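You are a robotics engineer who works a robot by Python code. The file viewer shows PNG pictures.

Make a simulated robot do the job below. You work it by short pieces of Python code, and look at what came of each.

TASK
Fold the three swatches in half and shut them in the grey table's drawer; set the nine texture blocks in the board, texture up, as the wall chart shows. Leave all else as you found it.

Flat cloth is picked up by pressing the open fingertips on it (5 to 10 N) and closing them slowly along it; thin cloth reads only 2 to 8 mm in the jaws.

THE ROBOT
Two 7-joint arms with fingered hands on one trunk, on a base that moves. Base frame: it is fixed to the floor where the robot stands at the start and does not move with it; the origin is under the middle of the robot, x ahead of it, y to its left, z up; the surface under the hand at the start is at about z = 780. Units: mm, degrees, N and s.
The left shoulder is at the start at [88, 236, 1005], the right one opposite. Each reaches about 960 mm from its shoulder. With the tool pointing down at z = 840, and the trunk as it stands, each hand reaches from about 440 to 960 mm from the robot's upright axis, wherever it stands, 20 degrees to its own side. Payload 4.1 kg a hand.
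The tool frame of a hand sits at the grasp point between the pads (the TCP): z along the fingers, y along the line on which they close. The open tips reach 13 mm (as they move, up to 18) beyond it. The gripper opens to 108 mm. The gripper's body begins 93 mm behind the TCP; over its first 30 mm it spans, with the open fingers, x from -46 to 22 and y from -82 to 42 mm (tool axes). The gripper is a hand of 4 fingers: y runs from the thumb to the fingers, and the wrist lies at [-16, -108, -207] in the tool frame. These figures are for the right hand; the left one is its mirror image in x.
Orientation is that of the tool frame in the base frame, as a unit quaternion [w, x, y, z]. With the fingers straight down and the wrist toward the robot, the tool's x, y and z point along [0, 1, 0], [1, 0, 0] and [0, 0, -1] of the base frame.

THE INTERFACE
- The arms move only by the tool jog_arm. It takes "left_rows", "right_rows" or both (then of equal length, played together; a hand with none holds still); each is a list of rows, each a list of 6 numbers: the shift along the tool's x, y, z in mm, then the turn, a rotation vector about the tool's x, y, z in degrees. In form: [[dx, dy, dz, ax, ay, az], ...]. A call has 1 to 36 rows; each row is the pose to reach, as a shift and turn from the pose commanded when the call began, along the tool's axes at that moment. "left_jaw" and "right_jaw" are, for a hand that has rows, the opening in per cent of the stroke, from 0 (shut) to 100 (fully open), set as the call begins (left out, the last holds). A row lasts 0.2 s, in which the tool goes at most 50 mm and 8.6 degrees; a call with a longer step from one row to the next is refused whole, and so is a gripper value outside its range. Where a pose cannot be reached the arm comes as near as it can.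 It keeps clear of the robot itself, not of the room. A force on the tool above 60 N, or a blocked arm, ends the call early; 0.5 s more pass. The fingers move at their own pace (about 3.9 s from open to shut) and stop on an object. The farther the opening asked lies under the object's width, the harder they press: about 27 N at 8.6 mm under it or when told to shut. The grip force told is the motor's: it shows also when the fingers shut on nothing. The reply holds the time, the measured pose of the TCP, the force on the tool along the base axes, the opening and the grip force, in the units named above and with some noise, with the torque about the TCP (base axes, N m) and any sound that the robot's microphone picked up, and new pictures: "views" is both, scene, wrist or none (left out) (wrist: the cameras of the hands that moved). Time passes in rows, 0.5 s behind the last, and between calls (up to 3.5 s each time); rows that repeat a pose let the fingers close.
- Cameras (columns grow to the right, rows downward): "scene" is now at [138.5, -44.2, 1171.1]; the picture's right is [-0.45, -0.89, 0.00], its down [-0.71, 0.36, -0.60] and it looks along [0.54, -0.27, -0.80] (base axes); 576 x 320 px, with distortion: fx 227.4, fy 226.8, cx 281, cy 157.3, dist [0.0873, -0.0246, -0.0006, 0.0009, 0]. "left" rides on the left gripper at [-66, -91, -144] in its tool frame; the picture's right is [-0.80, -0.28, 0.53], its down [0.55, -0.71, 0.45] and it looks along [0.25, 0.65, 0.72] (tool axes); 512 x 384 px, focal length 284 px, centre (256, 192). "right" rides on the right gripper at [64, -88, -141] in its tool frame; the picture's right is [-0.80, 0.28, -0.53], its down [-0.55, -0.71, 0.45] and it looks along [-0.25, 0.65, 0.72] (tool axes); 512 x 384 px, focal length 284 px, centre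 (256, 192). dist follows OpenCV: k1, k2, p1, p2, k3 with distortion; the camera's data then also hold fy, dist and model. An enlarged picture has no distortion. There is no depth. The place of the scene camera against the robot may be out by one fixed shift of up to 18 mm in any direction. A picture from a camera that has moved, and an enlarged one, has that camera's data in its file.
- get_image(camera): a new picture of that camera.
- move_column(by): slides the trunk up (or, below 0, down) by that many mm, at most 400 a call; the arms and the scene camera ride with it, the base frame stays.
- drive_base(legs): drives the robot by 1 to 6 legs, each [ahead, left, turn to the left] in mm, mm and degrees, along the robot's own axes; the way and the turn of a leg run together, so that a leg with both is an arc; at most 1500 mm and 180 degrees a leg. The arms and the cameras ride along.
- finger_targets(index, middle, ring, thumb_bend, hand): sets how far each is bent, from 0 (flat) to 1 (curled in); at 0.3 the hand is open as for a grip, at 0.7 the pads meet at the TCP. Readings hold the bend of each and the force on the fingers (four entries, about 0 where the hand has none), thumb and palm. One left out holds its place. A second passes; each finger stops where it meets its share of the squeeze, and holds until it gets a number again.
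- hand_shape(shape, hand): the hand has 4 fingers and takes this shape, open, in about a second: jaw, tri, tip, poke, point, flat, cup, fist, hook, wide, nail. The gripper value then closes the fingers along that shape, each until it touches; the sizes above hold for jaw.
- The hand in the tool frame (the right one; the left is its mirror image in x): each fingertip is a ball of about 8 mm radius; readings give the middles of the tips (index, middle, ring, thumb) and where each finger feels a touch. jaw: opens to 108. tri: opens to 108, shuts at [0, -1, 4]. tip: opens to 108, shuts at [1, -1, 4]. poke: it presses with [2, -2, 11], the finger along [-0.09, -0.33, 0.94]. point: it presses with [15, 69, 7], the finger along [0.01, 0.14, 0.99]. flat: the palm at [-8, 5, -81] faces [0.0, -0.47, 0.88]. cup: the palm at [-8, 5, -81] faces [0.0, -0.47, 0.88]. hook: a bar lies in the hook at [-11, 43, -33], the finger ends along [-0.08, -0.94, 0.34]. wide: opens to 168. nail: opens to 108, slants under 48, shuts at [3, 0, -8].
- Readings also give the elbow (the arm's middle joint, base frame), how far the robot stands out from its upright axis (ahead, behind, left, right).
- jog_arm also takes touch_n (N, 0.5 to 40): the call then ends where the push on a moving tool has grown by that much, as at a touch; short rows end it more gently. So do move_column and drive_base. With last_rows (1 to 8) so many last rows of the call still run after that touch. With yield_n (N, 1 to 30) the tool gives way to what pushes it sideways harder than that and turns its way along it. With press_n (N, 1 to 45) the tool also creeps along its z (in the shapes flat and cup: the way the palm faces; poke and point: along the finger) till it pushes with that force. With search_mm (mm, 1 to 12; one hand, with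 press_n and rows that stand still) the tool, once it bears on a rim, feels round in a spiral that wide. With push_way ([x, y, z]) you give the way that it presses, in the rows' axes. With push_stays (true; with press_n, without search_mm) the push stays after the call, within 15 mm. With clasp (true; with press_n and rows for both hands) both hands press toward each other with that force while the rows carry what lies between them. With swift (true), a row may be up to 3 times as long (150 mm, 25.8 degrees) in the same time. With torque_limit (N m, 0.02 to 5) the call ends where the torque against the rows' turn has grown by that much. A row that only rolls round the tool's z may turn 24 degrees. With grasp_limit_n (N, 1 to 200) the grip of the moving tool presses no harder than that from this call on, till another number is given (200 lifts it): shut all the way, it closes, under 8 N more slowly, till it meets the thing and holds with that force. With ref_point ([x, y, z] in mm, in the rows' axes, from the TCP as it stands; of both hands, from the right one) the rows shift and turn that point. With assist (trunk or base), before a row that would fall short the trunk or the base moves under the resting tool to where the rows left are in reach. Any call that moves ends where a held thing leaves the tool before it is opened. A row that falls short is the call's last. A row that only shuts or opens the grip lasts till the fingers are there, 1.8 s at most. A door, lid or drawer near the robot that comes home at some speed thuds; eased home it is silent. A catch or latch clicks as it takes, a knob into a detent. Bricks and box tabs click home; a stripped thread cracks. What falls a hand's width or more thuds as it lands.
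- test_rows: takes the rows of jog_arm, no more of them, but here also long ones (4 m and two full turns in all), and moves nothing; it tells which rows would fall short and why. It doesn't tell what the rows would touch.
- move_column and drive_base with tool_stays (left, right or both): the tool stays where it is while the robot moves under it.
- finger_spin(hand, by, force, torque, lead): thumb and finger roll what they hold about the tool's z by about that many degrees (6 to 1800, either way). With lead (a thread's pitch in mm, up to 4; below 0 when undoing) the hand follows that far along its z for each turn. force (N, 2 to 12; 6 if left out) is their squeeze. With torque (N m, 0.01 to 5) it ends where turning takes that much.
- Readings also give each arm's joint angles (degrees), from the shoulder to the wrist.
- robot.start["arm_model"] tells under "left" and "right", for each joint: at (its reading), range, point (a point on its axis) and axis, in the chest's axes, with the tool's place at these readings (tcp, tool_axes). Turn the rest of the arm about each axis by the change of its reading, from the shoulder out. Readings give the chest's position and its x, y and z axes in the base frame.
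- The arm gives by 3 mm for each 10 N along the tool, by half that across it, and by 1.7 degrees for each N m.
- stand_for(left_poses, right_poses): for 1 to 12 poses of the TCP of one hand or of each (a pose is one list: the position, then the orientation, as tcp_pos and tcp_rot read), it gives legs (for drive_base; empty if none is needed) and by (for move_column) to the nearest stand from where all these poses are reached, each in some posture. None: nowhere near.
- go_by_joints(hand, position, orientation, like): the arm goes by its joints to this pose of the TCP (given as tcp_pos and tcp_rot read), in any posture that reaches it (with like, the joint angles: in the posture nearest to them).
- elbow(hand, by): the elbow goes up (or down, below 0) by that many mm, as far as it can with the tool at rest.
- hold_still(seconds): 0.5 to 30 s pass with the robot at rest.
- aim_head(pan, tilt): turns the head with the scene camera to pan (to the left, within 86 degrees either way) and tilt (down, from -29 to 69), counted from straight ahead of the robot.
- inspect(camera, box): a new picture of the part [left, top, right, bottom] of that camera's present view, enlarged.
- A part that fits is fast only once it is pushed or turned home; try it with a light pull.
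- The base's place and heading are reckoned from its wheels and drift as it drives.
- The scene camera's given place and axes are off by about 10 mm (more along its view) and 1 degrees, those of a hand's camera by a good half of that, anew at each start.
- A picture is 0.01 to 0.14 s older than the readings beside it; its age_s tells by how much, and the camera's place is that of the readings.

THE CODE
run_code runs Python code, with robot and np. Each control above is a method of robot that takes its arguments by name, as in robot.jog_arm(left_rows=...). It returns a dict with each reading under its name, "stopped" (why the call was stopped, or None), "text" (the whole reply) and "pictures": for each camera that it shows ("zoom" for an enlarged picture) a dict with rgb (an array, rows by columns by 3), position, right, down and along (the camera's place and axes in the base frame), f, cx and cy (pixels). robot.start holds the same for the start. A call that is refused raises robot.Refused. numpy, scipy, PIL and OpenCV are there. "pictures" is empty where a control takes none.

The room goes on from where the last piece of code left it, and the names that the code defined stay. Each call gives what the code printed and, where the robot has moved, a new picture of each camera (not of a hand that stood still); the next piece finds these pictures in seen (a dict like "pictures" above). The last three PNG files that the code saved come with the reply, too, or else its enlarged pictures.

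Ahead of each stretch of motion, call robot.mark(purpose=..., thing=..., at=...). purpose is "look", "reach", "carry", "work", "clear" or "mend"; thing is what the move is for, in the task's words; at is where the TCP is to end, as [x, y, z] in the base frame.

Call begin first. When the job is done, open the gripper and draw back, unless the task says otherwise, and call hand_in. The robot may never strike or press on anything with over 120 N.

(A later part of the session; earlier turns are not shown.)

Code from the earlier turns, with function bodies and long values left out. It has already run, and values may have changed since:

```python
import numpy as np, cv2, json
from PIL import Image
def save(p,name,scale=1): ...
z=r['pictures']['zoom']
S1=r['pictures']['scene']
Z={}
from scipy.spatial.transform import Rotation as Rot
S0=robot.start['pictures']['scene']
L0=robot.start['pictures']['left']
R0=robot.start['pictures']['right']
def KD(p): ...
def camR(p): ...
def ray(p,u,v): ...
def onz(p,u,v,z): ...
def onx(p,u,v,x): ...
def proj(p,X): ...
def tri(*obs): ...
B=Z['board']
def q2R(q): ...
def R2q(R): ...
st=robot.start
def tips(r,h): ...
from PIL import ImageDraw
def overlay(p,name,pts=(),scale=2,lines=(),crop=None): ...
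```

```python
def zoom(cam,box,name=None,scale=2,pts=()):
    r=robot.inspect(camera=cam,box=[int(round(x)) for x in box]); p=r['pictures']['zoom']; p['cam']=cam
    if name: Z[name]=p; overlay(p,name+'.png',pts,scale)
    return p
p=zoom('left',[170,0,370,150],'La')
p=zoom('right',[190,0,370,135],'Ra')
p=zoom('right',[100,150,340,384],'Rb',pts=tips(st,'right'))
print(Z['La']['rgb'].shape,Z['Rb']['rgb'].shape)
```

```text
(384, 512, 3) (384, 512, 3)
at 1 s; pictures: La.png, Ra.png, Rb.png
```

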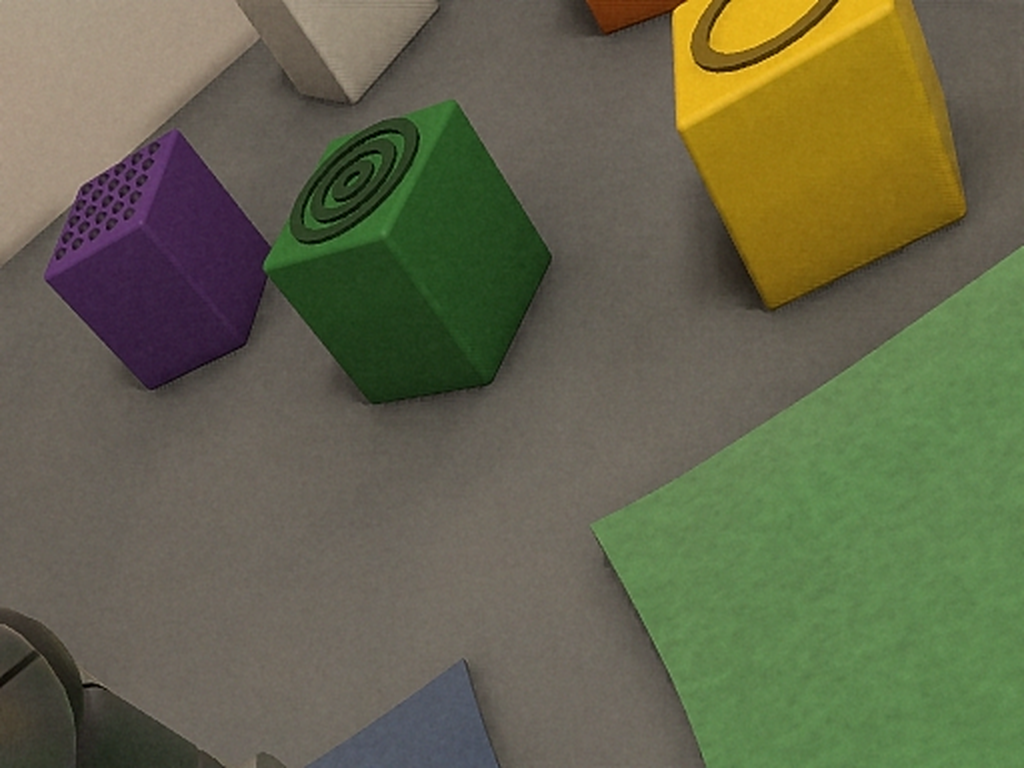

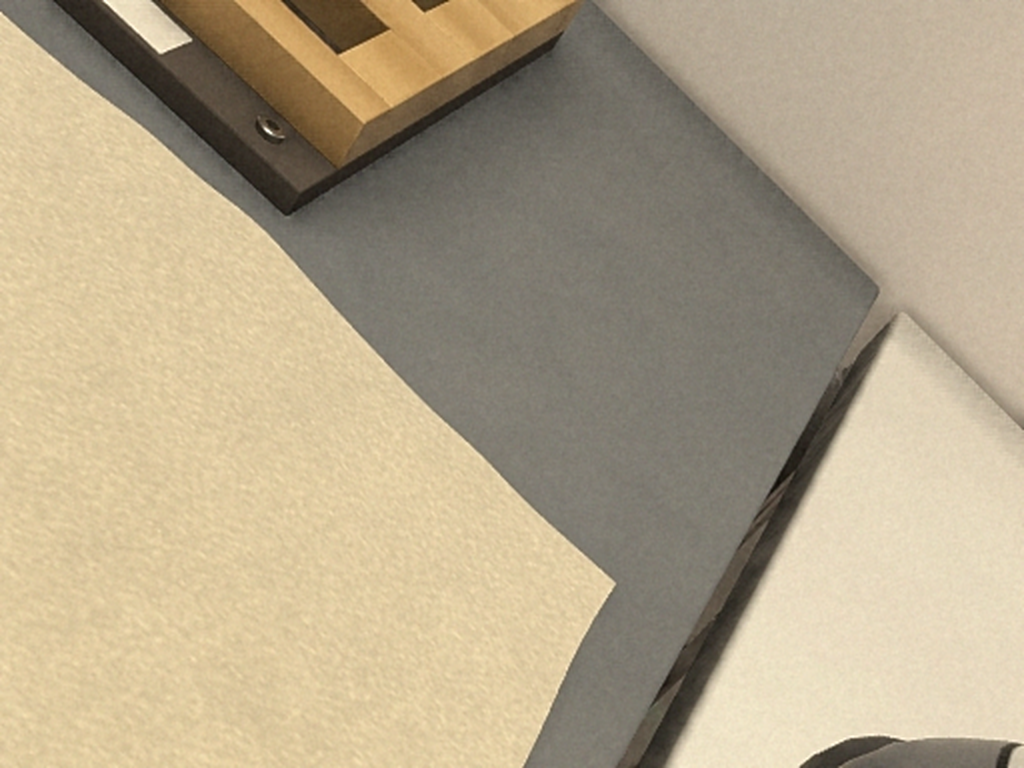

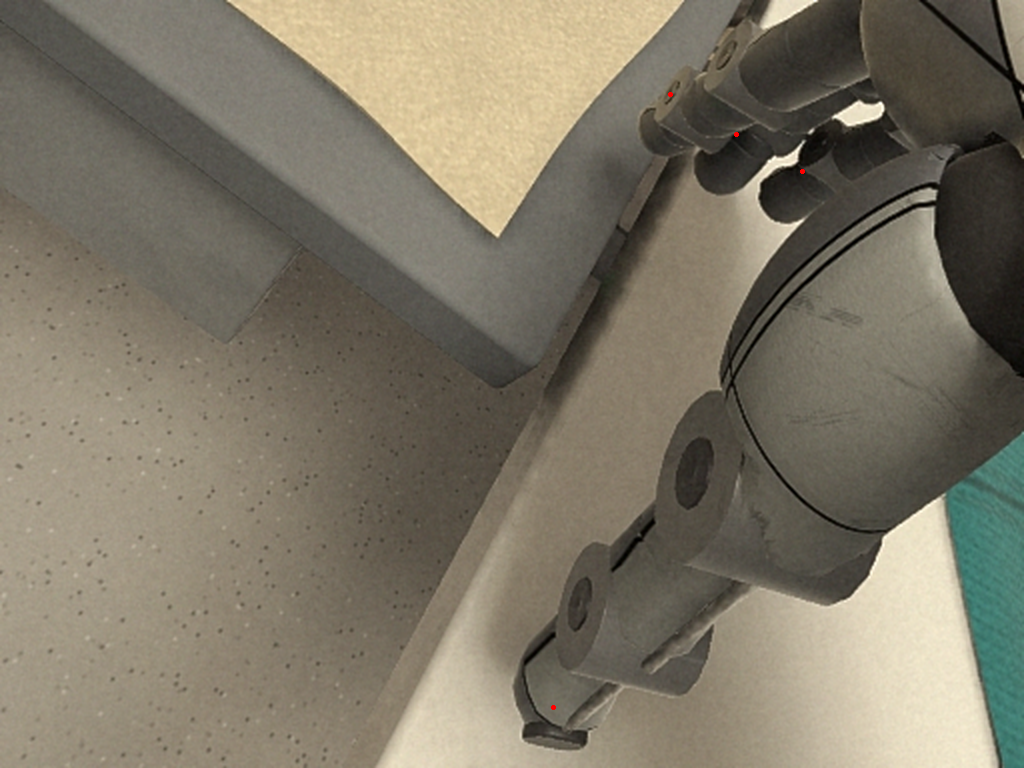

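```python
src = r'''
import numpy as np, cv2
from scipy.spatial.transform import Rotation as Rot
from scipy.optimize import least_squares
P={}; PRI={}   # parameters and priors
def par(n,v,s=None):
    P[n]=np.atleast_1d(np.array(v,float)).copy()
    if s is not None: PRI[n]=(P[n].copy(),np.ones(len(P[n]))*np.array(s,float))
OBS=[]
def Rz(a):
    a=np.radians(a); c,s=np.cos(a),np.sin(a); return np.array([[c,-s,0],[s,c,0],[0,0,1.]])
def stand_T(P,s):
    # told frame at stand s -> world
    if s is None or ('st_'+s) not in P: return np.eye(3),np.zeros(3)
    d=P['st_'+s]; c=STC[s]; R=Rz(d[2]); return R, c-R@c+np.array([d[0],d[1],0])
STC={}
def cam_true(p,P=P):
    c=p['cam']; R=np.array([p['right'],p['down'],p['along']],float).T
    o=np.array(p['position'],float)+R@P[c+'_t']
    if c=='scene': o=o+Rz(p.get('hd',0.))@P['scene_s']
    R=R@Rot.from_rotvec(np.radians(P[c+'_r'])).as_matrix()
    A,b=stand_T(P,p.get('stand'))
    return A@o+b,A@R
def pj(p,X,P=P,pose=None):
    o,R=pose if pose is not None else cam_true(p,P)
    Xc=(np.atleast_2d(X)-o)@R; x=Xc[:,0]/Xc[:,2]; y=Xc[:,1]/Xc[:,2]
    if 'dist' in p:
        k1,k2,p1,p2,k3=p['dist']; r2=x*x+y*y; k=1+k1*r2+k2*r2*r2+k3*r2**3
        x,y=x*k+2*p1*x*y+p2*(r2+2*x*x), y*k+p1*(r2+2*y*y)+2*p2*x*y
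    return np.stack([p['f']*x+p['cx'],p.get('fy',p['f'])*y+p['cy']],1)
def obs(p,fn,U,V,sig=1.0,scale=2,tag=''):
    OBS.append((p,fn,np.array([(U+.5)/scale-.5,(V+.5)/scale-.5]),sig,tag))
def solve(free=None,verbose=True,thr=3):
    names=[n for n in P if free is None or n in free]
    sz=[len(P[n]) for n in names]; ix=np.cumsum([0]+sz)
    def un(x):
        Q=dict(P)
        for n,a,b in zip(names,ix[:-1],ix[1:]): Q[n]=x[a:b]
        return Q
    def res(x):
        Q=un(x); out=[]; cache={}
        for p,fn,uv,s,t in OBS:
            if id(p) not in cache: cache[id(p)]=cam_true(p,Q)
            out.append((pj(p,fn(Q),Q,cache[id(p)])[0]-uv)/s)
        for n in names:
            if n in PRI: out.append((Q[n]-PRI[n][0])/PRI[n][1])
        return np.concatenate(out)
    s=least_squares(res,np.concatenate([P[n] for n in names]),loss='soft_l1',f_scale=2.0,x_scale='jac')
    Q=un(s.x); C=np.linalg.pinv(s.jac.T@s.jac); sd=np.sqrt(np.diag(C)); SD={}
    for n,a,b in zip(names,ix[:-1],ix[1:]): P[n]=Q[n].copy(); SD[n]=sd[a:b]
    r=res(s.x)[:2*len(OBS)].reshape(-1,2)
    if verbose:
        print('rms',np.sqrt((r**2).mean()))
        for o,e in zip(OBS,r):
            if np.linalg.norm(e)>thr: print('  bad',o[4],o[2]*2,e*o[3])
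    return SD
def tray(p,U,V,scale=2):
    u,v=(U+.5)/scale-.5,(V+.5)/scale-.5
    K=np.array([[p['f'],0,p['cx']],[0,p.get('fy',p['f']),p['cy']],[0,0,1.]]); D=np.array(p['dist'],float) if 'dist' in p else np.zeros(5)
    xy=cv2.undistortPoints(np.array([[[u,v]]],float),K,D)[0,0]
    o,R=cam_true(p); d=R@np.array([xy[0],xy[1],1]); return o,d/np.linalg.norm(d)
def tz(p,U,V,z,scale=2):
    o,d=tray(p,U,V,scale); return o+d*(z-o[2])/d[2]
'''
open('ba.py','w').write(src); exec(src)
for p,c in [(S0,'scene'),(S1,'scene'),(L0,'left'),(R0,'right')]: p['cam']=c
for n in ['chart','blocks','board','lt','rt','drw']: Z[n]['cam']='scene'
z['cam']='scene'; Z['z1']=z
par('scene_t',[0,0,0],[6,6,10]); par('scene_s',[0,0,0],9); par('scene_r',[0,0,0],0.8)
for c in ['left','right']: par(c+'_t',[0,0,0],[4,4,6]); par(c+'_r',[0,0,0],0.5)
par('zt',[779],3); par('blk',[33,40],5)
def fixed(X): X=np.array(X,float); return lambda Q:X
def pt(n,X=None,dz=None):
    if n not in P: par(n,X if dz is None else X[:2])
    if dz is None: return lambda Q:Q[n]
    return lambda Q:np.array([Q[n][0],Q[n][1],Q['zt'][0]+dz])
CS=[(-1,1),(-1,-1),(1,-1),(1,1)]  # near-left, near-right, far-right, far-left
def bc(n,i,top):
    def f(Q):
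        x,y,a=Q[n]; w,h=Q['blk']; s=CS[i] if i is not None else (0,0)
        return np.array([x,y,Q['zt'][0]+(h if top else 0)])+Rz(a)@np.array([s[0]*w/2,s[1]*w/2,0])
    return f
Bk=Z['blocks']; La=Z['La']; Ra=Z['Ra']; Rb=Z['Rb']
tops=dict(purple=[(272,265),(360,285),(416,237),(330,222)],green=[(421,381),(500,414),(581,372),(503,338)],yellow=[(666,483),(783,496),(816,432),(704,418)],white=[(529,184),(624,168),(590,127),(500,146)],orange=[(696,266),(774,294),(844,255),(766,227)],red=[(808,170),(884,148),(827,115),(751,135)],blue=[(953,416),(1060,399),(1017,340),(915,358)])
bots=dict(purple={0:(281,366),1:(369,385),2:(424,335)},green={0:(428,482),1:(506,521),2:(587,477)},yellow={0:(670,592),1:(784,606),2:(817,538)},white={3:(507,238),0:(537,278),1:(627,260)},orange={0:(700,366),1:(776,397),2:(845,355)},red={1:(885,239)},blue={3:(916,460),0:(955,522),1:(1058,502)})
for n,c in tops.items():
    X=np.array([tz(Bk,u,v,820) for u,v in c]); d=X[3]-X[0]+X[2]-X[1]
    par(n,[*X.mean(0)[:2],np.degrees(np.arctan2(d[1],d[0]))])
    for i,(u,v) in enumerate(c): obs(Bk,bc(n,i,1),u,v,1.2,tag=n+'T%d'%i)
    for i,(u,v) in bots[n].items(): obs(Bk,bc(n,i,0),u,v,1.2,tag=n+'B%d'%i)
for n,i,t,u,v in [('purple',0,1,46,275),('purple',1,1,141,226),('purple',2,1,177,129),('purple',3,1,84,186),('purple',0,0,150,389),('purple',1,0,247,343),
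 ('green',0,1,265,266),('green',1,1,385,234),('green',2,1,455,100),('green',3,1,333,142),('green',0,0,370,403),('green',1,0,490,385),('green',2,0,551,258),
 ('yellow',0,1,680,129),('yellow',1,1,893,8),('yellow',0,0,770,310),('yellow',1,0,966,215),('white',3,0,301,97),('white',0,0,353,103),('white',1,0,438,6),('orange',0,0,607,33)]:
    obs(La,bc(n,i,t),u,v,1.2,tag='La'+n)
# first zoom (scale 1)
for n,u,v in [('green',143,192),('orange',218,146),('yellow',223,203),('red',224,107),('white',142,125),('blue',290,168),('purple',80,166)]:
    obs(Z['z1'],bc(n,None,1),u,v,1.0,scale=1,tag='z1'+n)
# board
par('board',[880,-290,-6.5]); par('bdim',[63,36,190,25,8,25],[10,10,20,10,5,10])  # pitch, hole, size, top height, plate, lip
def bpt(fn):
    def f(Q):
        x,y,a=Q['board']; return np.array([x,y,Q['zt'][0]])+Rz(a)@np.array(fn(*Q['bdim']))
    return f
def hc(r,c,i): # row 0 = back, col 0 = left
    s=CS[i] if i is not None else (0,0)
    return bpt(lambda p,h,S,T,pl,lip:[(1-r)*p+s[0]*h/2,(1-c)*p+s[1]*h/2,T])
def bcn(i): s=CS[i]; return bpt(lambda p,h,S,T,pl,lip:[s[0]*S/2,s[1]*S/2,T])
Bd=Z['board']
for i,(u,v) in enumerate([(230,442),(908,429),(725,124),(173,132)]): obs(Bd,bcn(i),u,v,1,tag='bcn')
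for (r_,c_),cs in {(0,0):[(240,205),(349,203),(334,154),(229,156)],(0,2):[(604,199),(714,197),(691,149),(582,151)],(1,1):[(456,295),(571,293),(548,237),(437,239)],(2,0):[(284,405),(410,403),(390,338),(271,340)],(2,2):[(701,398),(827,396),(793,333),(672,335)]}.items():
    for i,(u,v) in enumerate(cs): obs(Bd,hc(r_,c_,i),u,v,1,tag='h%d%d'%(r_,c_))
pl_r0=bpt(lambda p,h,S,T,pl,lip:[-S/2-lip,-S/2,0]); pl_r1=bpt(lambda p,h,S,T,pl,lip:[-S/2-lip,-S/2,pl]); pl_l0=bpt(lambda p,h,S,T,pl,lip:[-S/2-lip,S/2,0]); wd_r=bpt(lambda p,h,S,T,pl,lip:[-S/2,-S/2,pl])
obs(Bd,pl_r0,926,533,1,tag='pl');obs(Bd,pl_r1,927,514,1,tag='pl');obs(Bd,pl_l0,238,545,1,tag='pl');obs(Bd,wd_r,904,467,1,tag='pl')
obs(Ra,pl_r0,288,215,1,tag='Rpl');obs(Ra,pl_r1,297,196,1,tag='Rpl');obs(Ra,wd_r,340,167,1,tag='Rwd');obs(Ra,bcn(1),363,123,1,tag='Rbcn');obs(Ra,hc(2,2,1),338,54,1,tag='Rh');obs(Ra,hc(2,2,2),391,28,1,tag='Rh')
for i,(u,v) in enumerate([(350,197),(526,163),(475,88),(317,113)]): obs(Z['z1'],bcn(i),u,v,1,scale=1,tag='z1b')
# table and swatch corners
f=pt('tFR',[980,-560],0); obs(Ra,f,879,290,1.5,tag='tFR'); obs(Bd,f,1038,88,1.5,tag='tFR'); obs(S0,f,591,39,0.7,tag='tFR')
f=pt('tNR',[460,-490],0); obs(Rb,f,541,360,2,tag='tNR'); obs(Z['rt'],f,458,388,2,tag='tNR'); obs(S0,f,746,213,0.7,tag='tNR')
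f=pt('beNR',[486,-478],1); obs(Rb,f,498,238,1,tag='beNR'); obs(Z['rt'],f,337,328,1,tag='beNR'); obs(S0,f,720,209,.6,tag='beNR')
f=pt('beFR',[708,-505],1); obs(Ra,f,615,583,1,tag='beFR'); obs(Z['drw'],f,900,77,1,tag='beFR'); obs(S0,f,643,119,.6,tag='beFR')
f=pt('beFL',[740,-270],1); obs(Bd,f,518,592,1,tag='beFL'); obs(Z['drw'],f,532,82,1,tag='beFL'); obs(S0,f,505,148,.6,tag='beFL')
f=pt('beNL',[510,-240],1); obs(Z['drw'],f,635,406,1,tag='beNL'); obs(S0,f,554,253,.6,tag='beNL')
f=pt('grFL',[800,6],3); obs(La,f,591,525,1,tag='grFL'); obs(Z['lt'],f,626,54,1,tag='grFL'); obs(S0,f,325,177,.6,tag='grFL')
f=pt('grFR',[760,-230],3); obs(Bd,f,453,595,1,tag='grFR'); obs(S0,f,495,153,.6,tag='grFR')
f=pt('grNL',[560,40],3); obs(Z['drw'],f,43,403,1,tag='grNL'); obs(S0,f,325,303,.6,tag='grNL')
f=pt('grNR',[520,-190],3); obs(Z['drw'],f,571,410,1,tag='grNR'); obs(S0,f,530,259,.6,tag='grNR')
f=pt('blFR',[800,38],1); obs(La,f,465,658,1,tag='blFR'); obs(Z['lt'],f,511,81,1,tag='blFR'); obs(S0,f,302,188,.6,tag='blFR')
f=pt('blNR',[560,60],1); obs(S1,f,438,546,.6,tag='blNR'); obs(S0,f,305,316,.6,tag='blNR')
f=pt('blNL',[590,290],1); obs(S1,f,220,556,1,tag='blNL'); obs(S0,f,32,382,.6,tag='blNL')
f=pt('blFL',[820,270],1); obs(S0,f,92,222,.6,tag='blFL')
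f=pt('dBR',[490,-400,660]); obs(Rb,f,226,343,1.5,tag='dBR'); obs(Z['drw'],f,1015,604,1,tag='dBR'); obs(Z['rt'],f,136,627,1.5,tag='dBR'); obs(S0,f,682,287,.6,tag='dBR')
# fingertips
TL=tips(st,'left');TR=tips(st,'right')
obs(Z['lt'],fixed(TL[0]),402,200,4,tag='Lidx');obs(Z['lt'],fixed(TL[3]),285,555,6,tag='Lth')
obs(Z['rt'],fixed(TR[0]),360,170,3,tag='Ridx');obs(Z['rt'],fixed(TR[1]),408,166,3,tag='Rmid');obs(Z['rt'],fixed(TR[2]),455,149,3,tag='Rring');obs(Z['rt'],fixed(TR[3]),770,492,5,tag='Rth')
obs(Rb,fixed(TR[1]),724,164,4,tag='RbMid');obs(Rb,fixed(TR[2]),790,193,4,tag='RbRing');obs(Rb,fixed(TR[3]),560,700,8,tag='RbTh')
obs(L0,fixed(TL[0]),497,364,3,tag='L0idx');obs(L0,fixed(TL[1]),458,388,3,tag='L0mid');obs(L0,fixed(TL[3]),562,708,4,tag='L0th')
SD=solve()
np.set_printoptions(precision=2)
for n in P: print(n,P[n],SD[n])
```

```text
rms 0.6894214064263403
scene_t [  0.28  -3.27 -15.21] [4.51 2.89 2.14]
scene_s [ 2.27 -1.48 15.73] [2.45 4.48 3.79]
scene_r [ 0.48 -0.01  0.41] [0.11 0.12 0.07]
left_t [ 0.13 -2.96 -5.2 ] [1.18 1.04 1.88]
left_r [-0.11 -0.8   0.25] [0.16 0.17 0.17]
right_t [ -0.47  -4.91 -14.95] [1.41 1.53 2.29]
right_r [0.5  0.43 0.61] [0.24 0.24 0.19]
zt [777.42] [1.78]
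blk [35.11 38.71] [0.22 0.26]
purple [996.19  59.05 -31.15] [3.01 1.44 0.66]
green [905.63   6.79 -47.26] [2.59 1.17 0.52]
yellow [847.49 -63.79 -22.28] [2.35 1.   0.67]
white [1060.75  -15.97   17.38] [3.37 1.35 0.88]
orange [967.92 -84.12 -47.05] [2.93 1.09 0.98]
red [1057.37 -110.24   29.16] [3.48 1.19 1.4 ]
blue [ 881.45 -143.47   10.73] [2.57 0.95 0.95]
board [ 921.61 -304.19   -7.2 ] [2.88 1.11 0.15]
bdim [ 64.33  38.17 204.7   20.35   6.69  24.61] [0.32 0.31 0.93 0.56 0.54 0.82]
tFR [1058.82 -572.38] [4.57 2.55]
tNR [ 467.48 -498.7 ] [1.5  1.79]
beNR [ 491.2  -475.34] [1.35 1.53]
beFR [ 740.92 -508.87] [2.47 1.73]
beFL [ 772.54 -260.85] [2.28 1.09]
beNL [ 521.51 -226.83] [1.61 1.31]
grFL [815.85   7.05] [2.26 1.11]
grFR [ 770.93 -241.04] [2.32 1.09]
grNL [563.66  51.5 ] [1.95 1.42]
grNR [ 522.64 -194.89] [1.64 1.34]
blFR [810.17  39.3 ] [2.23 1.19]
blNR [561.97  74.29] [2.09 1.57]
blNL [593.73 319.79] [2.46 2.46]
blFL [844.78 287.97] [3.79 2.56]
dBR [ 484.82 -435.6   638.06] [1.75 1.91 3.25]
at 1 s; pictures: none, as the robot has not moved
```

```python
TH=-7.2
RT=Rz(TH)
def W(u,v,z): return RT@np.array([u,v,z],float)     # table axes -> base frame
def U(X): return (RT.T@np.array(X,float).T).T
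def ttri(*ob):
    A=np.zeros((3,3));b=np.zeros(3);rs=[]
    for o_ in ob:
        o,d=tray(*o_);M=np.eye(3)-np.outer(d,d);A+=M;b+=M@o;rs.append((o,M))
    X=np.linalg.solve(A,b); return X,[round(float(np.linalg.norm(M@(X-o))),1) for o,M in rs]
def tu(p,Uu,V,u,scale=2):
    o,d=tray(p,Uu,V,scale); o=U(o); d=U(d); return o+d*(u-o[0])/d[0]
np.set_printoptions(precision=1)
for n in ['tNR','tFR','beNR','beFR','beFL','beNL','grNR','grFR','grFL','grNL','blNR','blFR','blFL','blNL']: print(n,U([*P[n],0])[:2])
print('dBR',U(P['dBR']))
ud=U(P['dBR'])[0]
print('drawer BL',tu(Z['drw'],111,626,ud),tu(S0,386,374,ud),'BR',tu(Z['drw'],1015,604,ud))
print('posts',tu(Z['drw'],431,580,ud),tu(Z['drw'],709,575,ud),tu(S0,497,329,ud),tu(S0,588,304,ud))
zb=tu(Z['drw'],431,580,ud)[2]
print('bar',U(tz(S0,505,346,zb)),U(tz(S0,595,322,zb)))
print('table edge bottom',tu(Z['drw'],600,475,526),tu(Z['drw'],600,448,526))
print('white corner',U(tz(S0,808,272,777)))
print('table far left (L0)',U(tz(L0,200,228,777)),U(tz(L0,150,660,777)))
# room corner: vertical line in two views
def az(p,a,b):
    o,d=tray(p,a,b); return U(o)[:2],U(d)[:2]/np.linalg.norm(d[:2])
o1,d1=az(S1,310,160); o2,d2=az(L0,100,162)
t=np.linalg.solve(np.array([d1,-d2]).T,o2-o1); print('room corner',o1+t[0]*d1, 'at u=1135',o1+d1*(1135-o1[0])/d1[0],o2+d2*(1135-o2[0])/d2[0])
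print('floor line',U(tz(S0,300,360,0)),U(tz(S0,295,630,0)),U(tz(S0,565,573,200)))
AM=st['arm_model']
def fk(h,q):
    m=AM[h]; R=np.eye(3); t=np.zeros(3); pts=[]
    for i in range(7):
        a=np.array(m['axis'][i]); a/=np.linalg.norm(a); c=np.array(m['point'][i])
        pts.append(R@c+t)
        Ri=Rot.from_rotvec(a*np.radians(q[i]-m['at'][i])).as_matrix()
        t=R@(c-Ri@c)+t; R=R@Ri
    return R@np.array(m['tcp'])+t, R@np.array(m['tool_axes']).T, np.array(pts)
for h in ['left','right']:
    X,R,pts=fk(h,st[h+'_joint angles']); print(X,pts,np.linalg.norm(np.diff(pts,axis=0),axis=1))
```

```text
tNR [ 526.3 -436.2]
tFR [1122.2 -435.2]
beNR [ 546.9 -410. ]
beFR [ 798.9 -412. ]
beFL [ 799.1 -162. ]
beNL [ 545.8 -159.7]
grNR [ 542.9 -127.9]
grFR [ 795.1 -142.5]
grFL [808.5 109.2]
grNL [552.8 121.7]
blNR [548.2 144.1]
blFR [798.9 140.5]
blFL [802.  391.6]
blNL [549.  391.7]
dBR [ 535.6 -371.4  638.1]
drawer BL [535.6  98.5 636. ] [535.6  98.3 636.9] BR [ 535.6 -371.8  638.2]
posts [535.6 -65.9 667.8] [ 535.6 -207.6  667.1] [535.6 -65.8 667.5] [ 535.6 -207.6  665.1]
bar [502.8 -68.7 667.8] [ 498.5 -203.6  667.8]
table edge bottom [ 526.  -140.3  757.2] [ 526.  -138.4  775.6]
white corner [ 406.9 -442.6  777. ]
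table far left (L0) [1122.2  466.6  777. ] [690.6 398.  777. ]
room corner [1153.   491.1] at u=1135 [1135.   482.1] [1135.   477.9]
floor line [1123.1  472.4    0. ] [414.9 480.    0. ] [281.5 -77.5 200. ]
[ 681.9   77.3 -193.9] [[  66.6  167.     0.3]
 [  85.   237.7   10. ]
 [ 180.3  277.1  -40.6]
 [ 420.1  349.2 -141.1]
 [ 498.6  289.3  -92. ]
 [ 572.4   93.7   12.4]
 [ 605.8   93.6  -31.3]] [ 73.7 114.9 269.8 110.3 233.7  54.9]
[ 447.9 -496.7 -162.6] [[  66.6 -164.3    0.8]
 [  67.6 -237.9    0.9]
 [  64.7 -317.7   83.4]
 [  81.2 -519.8  261.5]
 [ 158.9 -548.9  189. ]
 [ 338.6 -513.    43.9]
 [ 372.  -512.9    0.1]] [ 73.6 114.8 269.9 110.2 233.7  55.1]
at 1 s; pictures: none, as the robot has not moved
```

```python
src2=r'''
def fkJ(h,q):
    m=AM[h]; R=np.eye(3); t=np.zeros(3); pts=[];ax=[]
    for i in range(7):
        a=AX[h][i]; c=PT[h][i]
        pts.append(R@c+t); ax.append(R@a)
        th=np.radians(q[i]-m['at'][i]); K=np.array([[0,-a[2],a[1]],[a[2],0,-a[0]],[-a[1],a[0],0]])
        Ri=np.eye(3)+np.sin(th)*K+(1-np.cos(th))*K@K
        t=R@(c-Ri@c)+t; R=R@Ri
    X=R@np.array(m['tcp'])+t; pts=np.array(pts); ax=np.array(ax)
    J=np.vstack([np.cross(ax,X-pts).T,ax.T*200])
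    return X,R@TA[h],pts,J
AX={h:np.array(AM[h]['axis'])/np.linalg.norm(AM[h]['axis'],axis=1)[:,None] for h in AM}
PT={h:np.array(AM[h]['point']) for h in AM}
TA={h:Rot.from_matrix(np.array(AM[h]['tool_axes']).T).as_matrix() for h in AM}
LIM=np.array(AM['left']['range'])
def ik(h,X,R,q0,null=0.0,it=60):
    q=np.array(q0,float)
    for k in range(it):
        x,r,pts,J=fkJ(h,q)
        e=np.concatenate([X-x,200*Rot.from_matrix(R@r.T).as_rotvec()])
        if np.linalg.norm(e)<0.2 and (null==0 or k>10): break
        Ji=J.T@np.linalg.inv(J@J.T+100*np.eye(6))
        dq=np.degrees(Ji@e)
        if null and k<10:
            s=(q-LIM.mean(1))/(np.diff(LIM)[:,0]/2); dq+=(np.eye(7)-Ji@J)@(-null*s**5)
        m=np.abs(dq).max()
        if m>15: dq*=15/m
        q=np.clip(q+dq,LIM[:,0]+1,LIM[:,1]-1)
    x,r,pts,J=fkJ(h,q); e=np.concatenate([X-x,200*Rot.from_matrix(R@r.T).as_rotvec()])
    return q,np.linalg.norm(e),pts
def margin(q): return np.minimum(q-LIM[:,0],LIM[:,1]-q).min()
DOWN=np.array([[0,1,0],[1,0,0],[0,0,-1.]]).T
def Ry(a): return Rot.from_euler('y',a,degrees=True).as_matrix()
def Rx(a): return Rot.from_euler('x',a,degrees=True).as_matrix()
def ori(yaw=0,pitch=0,roll=0): return Rz(yaw)@Ry(-pitch)@Rx(roll)@DOWN   # pitch>0: fingers point forward
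'''
exec(src2); open('kin.py','w').write(src2)
def cpt(h,i,j):
    a,b=AX[h][i],AX[h][j]; p,q=PT[h][i],PT[h][j]; t=np.linalg.lstsq(np.array([a,-b]).T,q-p,rcond=None)[0]
    return p+t[0]*a, np.linalg.norm(p+t[0]*a-q-t[1]*b)
for i in range(6): print(i,cpt('left',i,i+1),cpt('right',i,i+1))
rng=np.random.default_rng(0)
def family(h,X,R,n=40):
    out=[]
    for k in range(n):
        q,e,pts=ik(h,np.array(X,float),R,rng.uniform(LIM[:,0],LIM[:,1]),null=10,it=100)
        if e<1: out.append((margin(q),q,pts[3]))
    out.sort(key=lambda x:-x[0]); return out
for h,X in [('left',[760,100,-400]),('right',[760,-100,-400])]:
    for m,q,e in family(h,X,ori())[:14]: print(h,round(m),q,e)
```

```text
0 (array([ 66.5, 234.3,  21. ]), np.float64(21.772712040631596)) (array([  66.5, -231.4,   21.7]), np.float64(21.776100436735494))
1 (array([ 85. , 237.7,  10. ]), np.float64(0.0353380146765311)) (array([  67.6, -237.9,    0.9]), np.float64(0.06063476823672344))
2 (array([ 403. ,  368.7, -158.2]), np.float64(31.56262391605137)) (array([  57.9, -503.7,  276.2]), np.float64(31.63187947921869))
3 (array([ 420.3,  348.8, -140.9]), np.float64(31.597544416103297)) (array([  81.1, -519.6,  261.7]), np.float64(31.53040713837138))
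4 (array([606.7, 141.8,  38.9]), np.float64(0.031963545966470885)) (array([ 297.9, -553.4,   13.2]), np.float64(0.0524451632762352))
5 (array([572.2,  93.1,  12.7]), np.float64(0.03380817656829138)) (array([ 338.7, -513.1,   44.3]), np.float64(0.03995782609528134))
left 57 [ 64.3  34.  -82.3  80.9  35.3 -57.8  79. ] [ 426.8  360.9 -115.2]
left 40 [  78.6   35.1 -106.5   82.    41.4  -46.1   95.6] [452.5 344.8 -35.1]
left 36 [  71.6   33.9  -79.6   63.7 -128.    50.9 -120.6] [445.7 346.5 -68.6]
left 29 [  65.    32.9  -66.6   64.6 -135.1   56.3 -126.5] [ 433.2  352.5 -105.3]
left 20 [  90.    31.1 -127.1   82.    42.9  -34.5  111.9] [466.  304.4  23.9]
left 17 [ 39.6  -5.6  -6.8  70.3  -9.3 -73.1  20.6] [ 329.9  168.1 -278.3]
left 14 [ 40.1  -8.6  -1.8  69.6 -12.7 -72.4  17.1] [ 327.2  150.4 -275.6]
left 10 [  94.9   27.6 -137.1   81.6   41.5  -28.3  122. ] [469.1 276.9  47.2]
left 2 [ 43.9 -20.7  39.6  77.9 156.   68.3 160.6] [ 318.4   91.2 -257.9]
left 1 [100.4 -22.  143.1  60.6 -81.3 -26.1 -35.4] [396.3   7.  -11.6]
left 1 [  45.4   17.9  -21.9   69.  -163.    71.2 -152.6] [ 376.3  305.  -231.5]
left 1 [ 100.3   19.1 -146.    60.6  -83.2   16.  -103.9] [469.5 216.   65.7]
left 1 [  45.4   17.9  -21.9   69.  -163.    71.2 -152.6] [ 376.3  305.  -231.5]
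left 1 [100.3 -22.  142.9  60.6 -81.2 -26.1 -35.4] [396.4   7.1 -11.8]
right 37 [  80.3   35.  -109.8   82.1   41.8  -44.1   98. ] [ 454.7 -338.9  -24.1]
right 36 [ 42.4  13.4 -34.7  75.1  11.1 -73.2  42.9] [ 358.1 -273.1 -257.4]
right 34 [  82.    34.6 -112.7   82.2   42.1  -42.5  100.2] [ 457.  -334.   -15.2]
right 31 [  67.1   33.6  -70.8   64.4 -132.6   54.4 -124.6] [ 437.  -350.5  -92.2]
right 29 [  84.9   33.7 -117.7   82.2   42.6  -39.7  104.1] [ 460.5 -324.5   -0.6]
right 27 [ 39.8   3.7 -20.4  72.7   0.8 -74.1  31.1] [ 340.8 -219.5 -276.2]
right 26 [  86.7   33.  -121.    82.2   42.8  -37.9  106.7] [ 462.5 -317.7    8.5]
right 21 [  89.3   31.7 -125.9   82.1   42.7  -35.   111. ] [ 465.1 -306.2   21.6]
right 18 [ 39.5  -4.5  -8.1  70.7  -8.  -73.3  21.6] [ 330.7 -172.6 -278.7]
right 17 [  54.6   28.1  -45.1   66.4 -147.4   64.2 -137.8] [ 407.7 -343.6 -167.1]
right 12 [ 40.4 -10.5   1.7  69.3 -14.8 -71.8  14.7] [ 325.7 -137.8 -273. ]
right 12 [ 40.4 -10.5   1.7  69.3 -14.8 -71.8  14.7] [ 325.7 -137.8 -273. ]
right 7 [  96.2   26.6 -140.3   81.4   40.   -26.1  125.9] [ 469.5 -266.2   54.2]
right 7 [  98.6   21.6 -140.5   60.6  -89.    19.1 -103.2] [ 470.5 -229.5   60.7]
at 1 s; pictures: none, as the robot has not moved
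```

```python
from scipy.spatial.transform import Slerp
def simpath(h,q,wps,null=6,step=30):
    X0,R0_,_,_=fkJ(h,q); log=[]
    for X,R in wps:
        X=np.array(X,float); ang=np.degrees(np.linalg.norm(Rot.from_matrix(R@R0_.T).as_rotvec()))
        n=int(max(np.linalg.norm(X-X0)/step,ang/6,1))+1; sl=Slerp([0,1],Rot.from_matrix([R0_,R])); mm=99;me=0
        for k in range(1,n+1):
            q,e,pts=ik(h,X0+(X-X0)*k/n,sl(k/n).as_matrix(),q,null=null/10)
            mm=min(mm,margin(q)); me=max(me,e)
        log.append((q.copy(),mm,me,pts)); X0,R0_=X,R
    return log
def show(log,names=None):
    for i,(q,mm,me,pts) in enumerate(log): print('  ',names[i] if names else i,np.round(q).astype(int),'m%.0f e%.0f'%(mm,me),'elbow',np.round(pts[3]).astype(int),'wr',np.round(pts[5]).astype(int))
for cz in [1145,1245]:
  for u0 in [-130]:
    print('chest',cz,'u0',u0)
    rel=lambda u,v,z,v0,uu=u0:np.array([u-uu,v-v0,z-cz])
    yl,yr=-12,12
    L=[(rel(672,-185,850,-180),ori(yl)),(rel(672,-185,790,-180),ori(yl)),(rel(672,-185,930,-180),ori(yl)),(rel(450,-125,800,-180),ori(yl)),(rel(330,-125,660,-180),ori(yl,15)),(rel(672,90,790,-50),ori(yl)),(rel(330,50,660,-50),ori(yl,15)),(rel(672,367,790,60),ori(0))]
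    R_=[(rel(440,-136,700,-20,0),ori(0,60)),(rel(500,-136,667,-20,0),ori(0,60)),(rel(220,-136,667,-20,-200),ori(0,60)),(rel(300,-300,900,-100),ori(yr,20)),(rel(672,-385,790,-180),ori(yr)),(rel(450,-325,800,-180),ori(yr)),(rel(330,-325,660,-180),ori(yr,15)),(rel(672,-110,790,-50),ori(yr)),(rel(330,-150,660,-50),ori(yr,15)),(rel(672,169,790,60),ori(20))]
    print(' left');show(simpath('left',st['left_joint angles'],L)); print(' right');show(simpath('right',st['right_joint angles'],R_))
```

```text
chest 1145 u0 -130
 left
   0 [  68   18  -40   52 -141   65 -154] m16 e0 elbow [ 451  256 -107] wr [699  33 -88]
   1 [  67   17  -46   46 -139   57 -153] m18 e0 elbow [ 446  250 -121] wr [ 699   33 -148]
   2 [  78   23  -50   53 -128   68 -150] m20 e0 elbow [467 270 -37] wr [699  33  -8]
   3 [  62   43  -67  107 -140   74 -113] m24 e0 elbow [409 417 -94] wr [ 477   93 -138]
   4 [  95    0 -142  116 -163   81  -16] m1 e25 elbow [450 108  -8] wr [ 308  104 -313]
   5 [ 109   12 -146   65 -163   -5  -15] m1 e160 elbow [454 152 108] wr [ 678   95 -136]
   6 [  95    0 -146  119 -163   83   -9] m1 e134 elbow [451 111 -10] wr [ 300  135 -309]
   7 [ 106   26 -146   67 -163   -5  -17] m1 e189 elbow [460 246 119] wr [ 691  223 -125]
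 right
   0 [  0  33 -67  97 -93 -70 118] m1 e9 elbow [  82 -423 -335] wr [ 207 -132 -435]
   1 [  6  30 -65  86 -92 -67 124] m46 e0 elbow [ 123 -403 -341] wr [ 267 -132 -468]
   2 [ -1  32 -68  92 -97 -72 123] m43 e0 elbow [  72 -416 -340] wr [ 187 -132 -468]
   3 [  5  54 -40 143  -3 -83  57] m1 e137 elbow [ 121 -534 -238] wr [ 318 -275 -150]
   4 [ 49  30 -38  74  36 -65  26] m1 e89 elbow [ 384 -365 -193] wr [ 699 -243 -148]
   5 [ 28  35 -41 122  21 -87  48] m22 e0 elbow [ 274 -422 -269] wr [ 477 -183 -138]
   6 [ -2  34 -50 119 -22 -56  56] m19 e0 elbow [  72 -431 -331] wr [ 309 -194 -313]
   7 [ 55  18 -46  68  29 -66  38] m25 e0 elbow [ 412 -277 -187] wr [ 699  -98 -148]
   8 [  2  31 -57 118 -25 -61  60] m26 e0 elbow [ 101 -410 -341] wr [ 309 -149 -313]
   9 [ 67  -1 -51  43  32 -57  35] m22 e0 elbow [ 424 -135 -141] wr [ 706   57 -148]
chest 1245 u0 -130
 left
   0 [  65   14  -47   41 -140   53 -155] m16 e0 elbow [ 441  238 -136] wr [ 699   33 -188]
   1 [  64   10  -51   29 -136   42 -158] m14 e0 elbow [ 435  210 -147] wr [ 699   33 -248]
   2 [  73   21  -58   49 -128   57 -149] m17 e0 elbow [459 262 -77] wr [ 699   33 -108]
   3 [  58   39  -75  100 -148   64 -109] m16 e0 elbow [ 401  402 -134] wr [ 477   93 -238]
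   4 [  82   -5 -146  100 -163   78  -15] m1 e27 elbow [430 104 -98] wr [ 300   89 -408]
   5 [  96    8 -146   53 -163   -4  -14] m1 e160 elbow [463 152  15] wr [ 682   98 -235]
   6 [  81   -1 -146  103 -163   80  -13] m1 e127 elbow [ 438  129 -100] wr [ 291  114 -402]
   7 [  92   21 -146   53 -163   -4  -18] m1 e154 elbow [472 247  17] wr [ 696  244 -234]
 right
   0 [   0   26  -66   75 -102  -71  134] m4 e0 elbow [  82 -382 -355] wr [ 207 -132 -535]
   1 [   7   22  -65   62 -101  -69  142] m30 e0 elbow [ 130 -352 -361] wr [ 267 -132 -568]
   2 [   0   24  -68   68 -103  -75  139] m31 e0 elbow [  80 -368 -360] wr [ 187 -132 -568]
   3 [  6  59 -58 143 -21 -66  73] m1 e3 elbow [ 116 -551 -216] wr [ 266 -252 -189]
   4 [ 54  34 -66  64  44 -42  41] m4 e0 elbow [ 395 -376 -167] wr [ 699 -243 -248]
   5 [ 35  45 -66 113  16 -66  67] m31 e0 elbow [ 291 -466 -219] wr [ 477 -183 -238]
   6 [  6  38 -65 100 -35 -46  85] m31 e0 elbow [ 122 -453 -313] wr [ 309 -194 -413]
   7 [ 58  19 -68  57  36 -47  50] m42 e0 elbow [ 417 -277 -178] wr [ 699  -98 -248]
   8 [  9  34 -69  99 -35 -51  85] m45 e0 elbow [ 140 -425 -327] wr [ 309 -149 -413]
   9 [  77   -8 -115   21   89  -27   42] m15 e3 elbow [ 412  -81 -123] wr [ 702   55 -248]
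at 1 s; pictures: none, as the robot has not moved
```

```python
cz=1165
rel=lambda u,v,z,u0,v0:np.array([u-u0,v-v0,z-cz])
for m,q,e in family('left',rel(430,-136,730,-220,-230),ori(-0,55),30)[:10]: print(round(m),q,e)
yl,yr=-12,12
L=[(rel(430,-136,730,-220,-230),ori(0,55)),(rel(500,-136,667,-220,-230),ori(0,55)),(rel(200,-136,667,-220,-230),ori(0,55)),(rel(170,-136,700,-220,-230),ori(0,55)),(rel(260,-136,850,-220,-230),ori(0,30)),(rel(672,-185,850,-130,-230),ori(yl)),(rel(672,-185,790,-130,-230),ori(yl)),(rel(672,-185,930,-130,-230),ori(yl)),(rel(450,-125,800,-130,-230),ori(yl)),(rel(330,-125,660,-130,-230),ori(yl,15)),(rel(672,90,790,-130,-30),ori(yl)),(rel(330,50,660,-130,-30),ori(yl,15)),(rel(672,367,790,-110,80),ori(0))]
q0=ik('left',L[0][0],L[0][1],[20,25,-60,80,-60,-60,100],null=5)[0]
print(' left');show(simpath('left',q0,L))
R_=[(rel(400,-450,950,-220,-230),ori(yr)),(rel(672,-385,790,-130,-230),ori(yr)),(rel(450,-325,800,-130,-230),ori(yr)),(rel(330,-325,660,-130,-230),ori(yr,15)),(rel(672,-110,790,-130,-30),ori(yr)),(rel(330,-150,660,-130,-30),ori(yr,15)),(rel(672,169,790,-110,80),ori(20))]
print(' right');show(simpath('right',st['right_joint angles'],R_))
```

```text
45 [ 32.6  30.8 -79.8  81.  -61.2 -70.3 121.7] [ 288.3  389.9 -280.9]
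43 [ 14.7  20.3 -48.8  79.1 -82.3 -47.6 113.2] [ 190.5  345.  -349.3]
42 [ 12.8  20.7 -41.4 101.9 117.6  46.9 -97.4] [ 180.3  351.4 -350.5]
19 [  -1.2   -3.7  -10.7  100.3  125.5   12.5 -130.4] [  91.2  209.9 -381.9]
15 [  -2.1   -8.4   -3.    96.7  148.5    3.6 -157.1] [  86.2  183.  -379. ]
12 [  67.6   24.6 -134.6   86.8  -21.8  -99.1  152.3] [ 432.4  311.3 -136.6]
11 [  -0.7   -6.5   -4.3   84.8 -153.2   -8.5  146.8] [  95.   194.7 -380.1]
8 [  70.2   22.6 -138.9   87.5  -17.8 -100.6  155.9] [ 439.9  295.8 -125.7]
1 [  -1.1   -7.6   -2.5   86.7 -163.    -6.3  155.4] [  92.5  188.6 -379.4]
 left
   0 [ 21  25 -60  80 -74 -57 115] m48 e0 elbow [ 226  369 -327] wr [ 418  110 -405]
   1 [ 30  18 -63  53 -81 -53 135] m37 e0 elbow [ 280  317 -314] wr [ 488  110 -468]
   2 [  0  29 -70  90 -92 -71 119] m40 e0 elbow [  76  399 -350] wr [ 188  110 -468]
   3 [ -4  31 -70  99 -93 -72 114] m43 e0 elbow [  53  411 -344] wr [ 158  110 -435]
   4 [  7  22 -56 132 -39 -82  57] m12 e0 elbow [ 137  358 -359] wr [ 283  110 -190]
   5 [ 56  13 -37  69  25 -73  34] m14 e0 elbow [ 414  252 -187] wr [ 699   83 -108]
   6 [ 53  12 -40  63  23 -65  34] m35 e0 elbow [ 403  246 -206] wr [ 699   83 -168]
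   7 [ 61  16 -36  73  29 -81  34] m34 e0 elbow [ 434  258 -150] wr [699  83 -28]
   8 [ 27  27 -43 118  14 -89  46] m26 e0 elbow [ 274  377 -297] wr [ 477  143 -158]
   9 [ -1  28 -53 114 -26 -56  57] m24 e0 elbow [  78  396 -351] wr [ 309  154 -333]
   10 [ 52  23 -44  70  31 -63  35] m30 e0 elbow [ 399  317 -197] wr [ 699  158 -168]
   11 [  1  26 -57 113 -28 -59  60] m31 e0 elbow [  95  386 -354] wr [ 309  129 -333]
   12 [ 44  37 -40  78  33 -64  39] m31 e0 elbow [ 354  419 -196] wr [ 674  303 -168]
 right
   0 [-65 146  47 118  46 -31  93] m1 e43 elbow [ 289 -478  183] wr [ 515 -285   14]
   1 [-65 146  37  83  -3 -10 151] m1 e405 elbow [ 288 -482  180] wr [ 596 -416   58]
   2 [-65 146  39 121   8 -42 140] m1 e380 elbow [ 288 -482  180] wr [ 466 -277  -23]
   3 [ -65  146   18  142  -35 -114  167] m1 e550 elbow [ 284 -490  174] wr [ 285 -281  -87]
   4 [-65 146  39  89  10 -19 142] m1 e546 elbow [ 288 -481  180] wr [ 589 -392   53]
   5 [ -65  146   17  141  -37 -114  166] m1 e541 elbow [ 283 -491  174] wr [ 286 -290  -93]
   6 [-65 146  47  98  18 -31 136] m1 e541 elbow [ 289 -478  183] wr [ 570 -328   66]
at 1 s; pictures: none, as the robot has not moved
```

```python
LAST={}
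STAND='0'
def upd(r):
    global LAST
    if 'left_tcp_pos' in r: LAST=r
    for k,p in r.get('pictures',{}).items():
        if k!='zoom': p['cam']=k
        p['stand']=STAND; p['hd']=LAST['robot x, y, heading'][2]
    return r
def brief(r,hands=('left','right')):
    print('t',r['t'],'stopped',r['stopped'])
    for h in hands:
        print(' ',h,'uvz',U(r[h+'_tcp_pos']),'F',r[h+'_ft_force'],'open',r[h+'_opening'],'grip',r[h+'_finger_force'],'q',np.round(r[h+'_joint angles']).astype(int),'elb',U(r[h+'_elbow']))
    extra=[l for l in r['text'].split('\n') if not l.startswith(('left_','right_','t:','trunk travel','robot x','stands out','chest','head pan'))]
    if extra: print('  ',extra)
robot.mark(purpose='reach',thing='drawer handle',at=[687,74,966])
r=upd(robot.move_column(by=170)); brief(r)
robot.mark(purpose='look',thing='free floor beside the robot',at=[687,74,966])
r=upd(robot.aim_head(pan=-80,tilt=45)); S2=r['pictures']['scene']; save(S2,'s2.png',2)
print(r['chest position'])
```

```text
t 3.9 stopped None
  left uvz [672.8 160.  966. ] F [-1.1, 0.2, -0.5] open 107.5 grip 0.1 q [  58   28  -27   95 -149  100 -138] elb [ 376.   398.3 1022. ]
  right uvz [ 513.3 -438.8  997.4] F [-0.2, -0.7, 0.5] open 108.0 grip 0.0 q [  3 136 -45 124  -8   2 129] elb [ 150.7 -507.1 1425. ]
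[4.0, -1.7, 1165.1]
at 6 s; pictures: scene, right, left, s2.png
```

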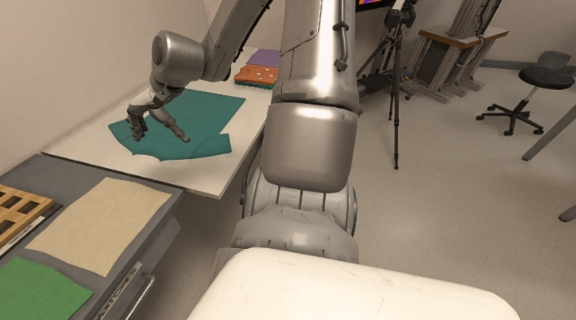

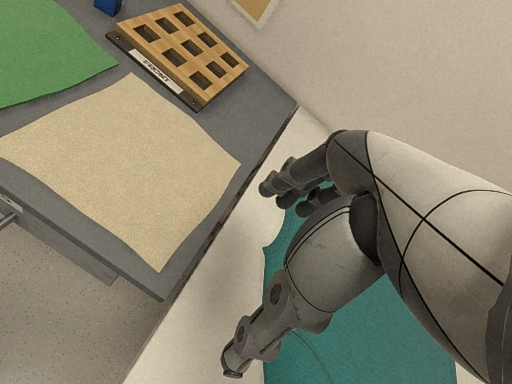

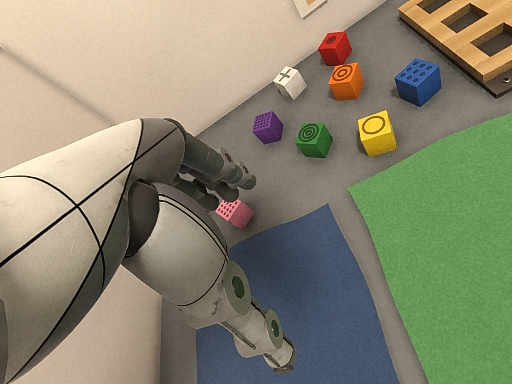

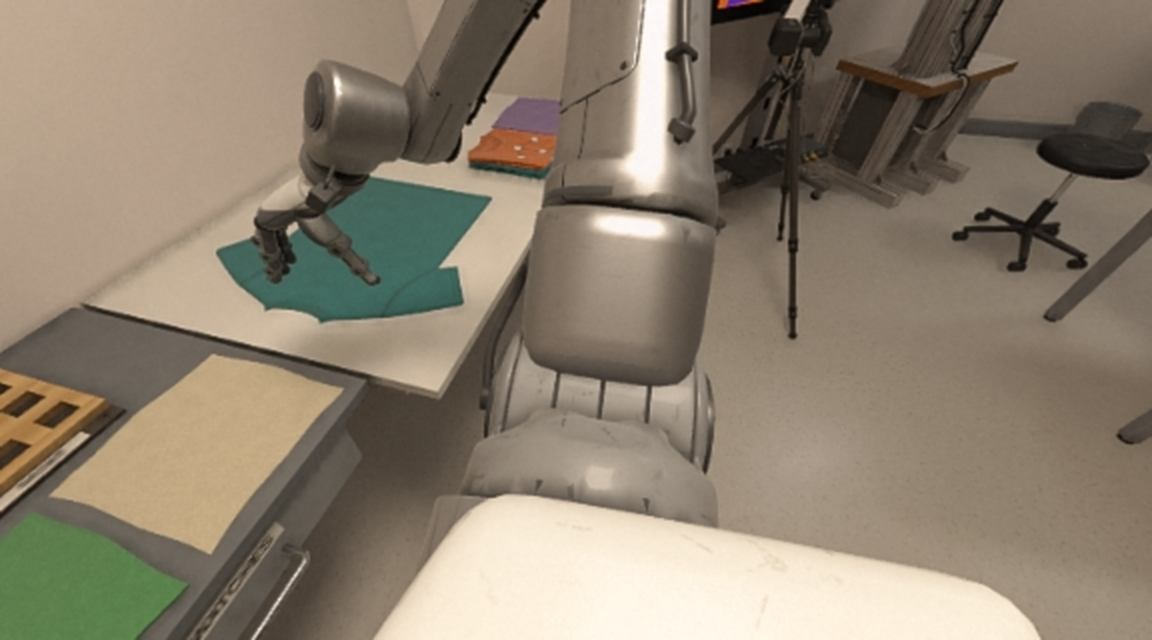

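```python
print([U(tz(S2,*a,0)) for a in [(1130,437),(1050,320),(793,336)]])
def zoom(cam,box,name=None,scale=2,pts=None,lines=(),model=False):
    r=robot.inspect(camera=cam,box=[int(round(x)) for x in box]); p=r['pictures']['zoom']; p['cam']=cam; p['stand']=STAND; p['hd']=LAST['robot x, y, heading'][2]
    if name: Z[name]=p; ov(p,name+'.png',pts,scale,lines)
    return p
def ov(p,name,pts=None,scale=2,lines=()):
    im=Image.fromarray(np.asarray(p['rgb']).astype(np.uint8)); im=im.resize((im.width*scale,im.height*scale),Image.LANCZOS)
    d=ImageDraw.Draw(im)
    if pts is not None and len(pts):
        for u,v in (pj(p,np.array(pts))+0.5)*scale-0.5: d.ellipse([u-1.5,v-1.5,u+1.5,v+1.5],fill=(255,0,0))
    for L in lines:
        uv=(pj(p,np.array(L))+0.5)*scale-0.5; d.line([tuple(x) for x in uv],fill=(0,255,255),width=1)
    im.save(name)
for k in ['left','right']: seen[k]['cam']=k
L1=seen['left'];R1=seen['right']
p=zoom('left',[272,0,512,180],'Lb')
p=zoom('right',[90,0,310,165],'Rc')
p=zoom('left',[200,130,380,265],'Lc')
```

```text
[array([-1404.2, -1419. ,     0. ]), array([-1383.2, -1965.6,     0. ]), array([ -432.6, -1582.8,     0. ])]
at 6 s; pictures: Lb.png, Rc.png, Lc.png
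```

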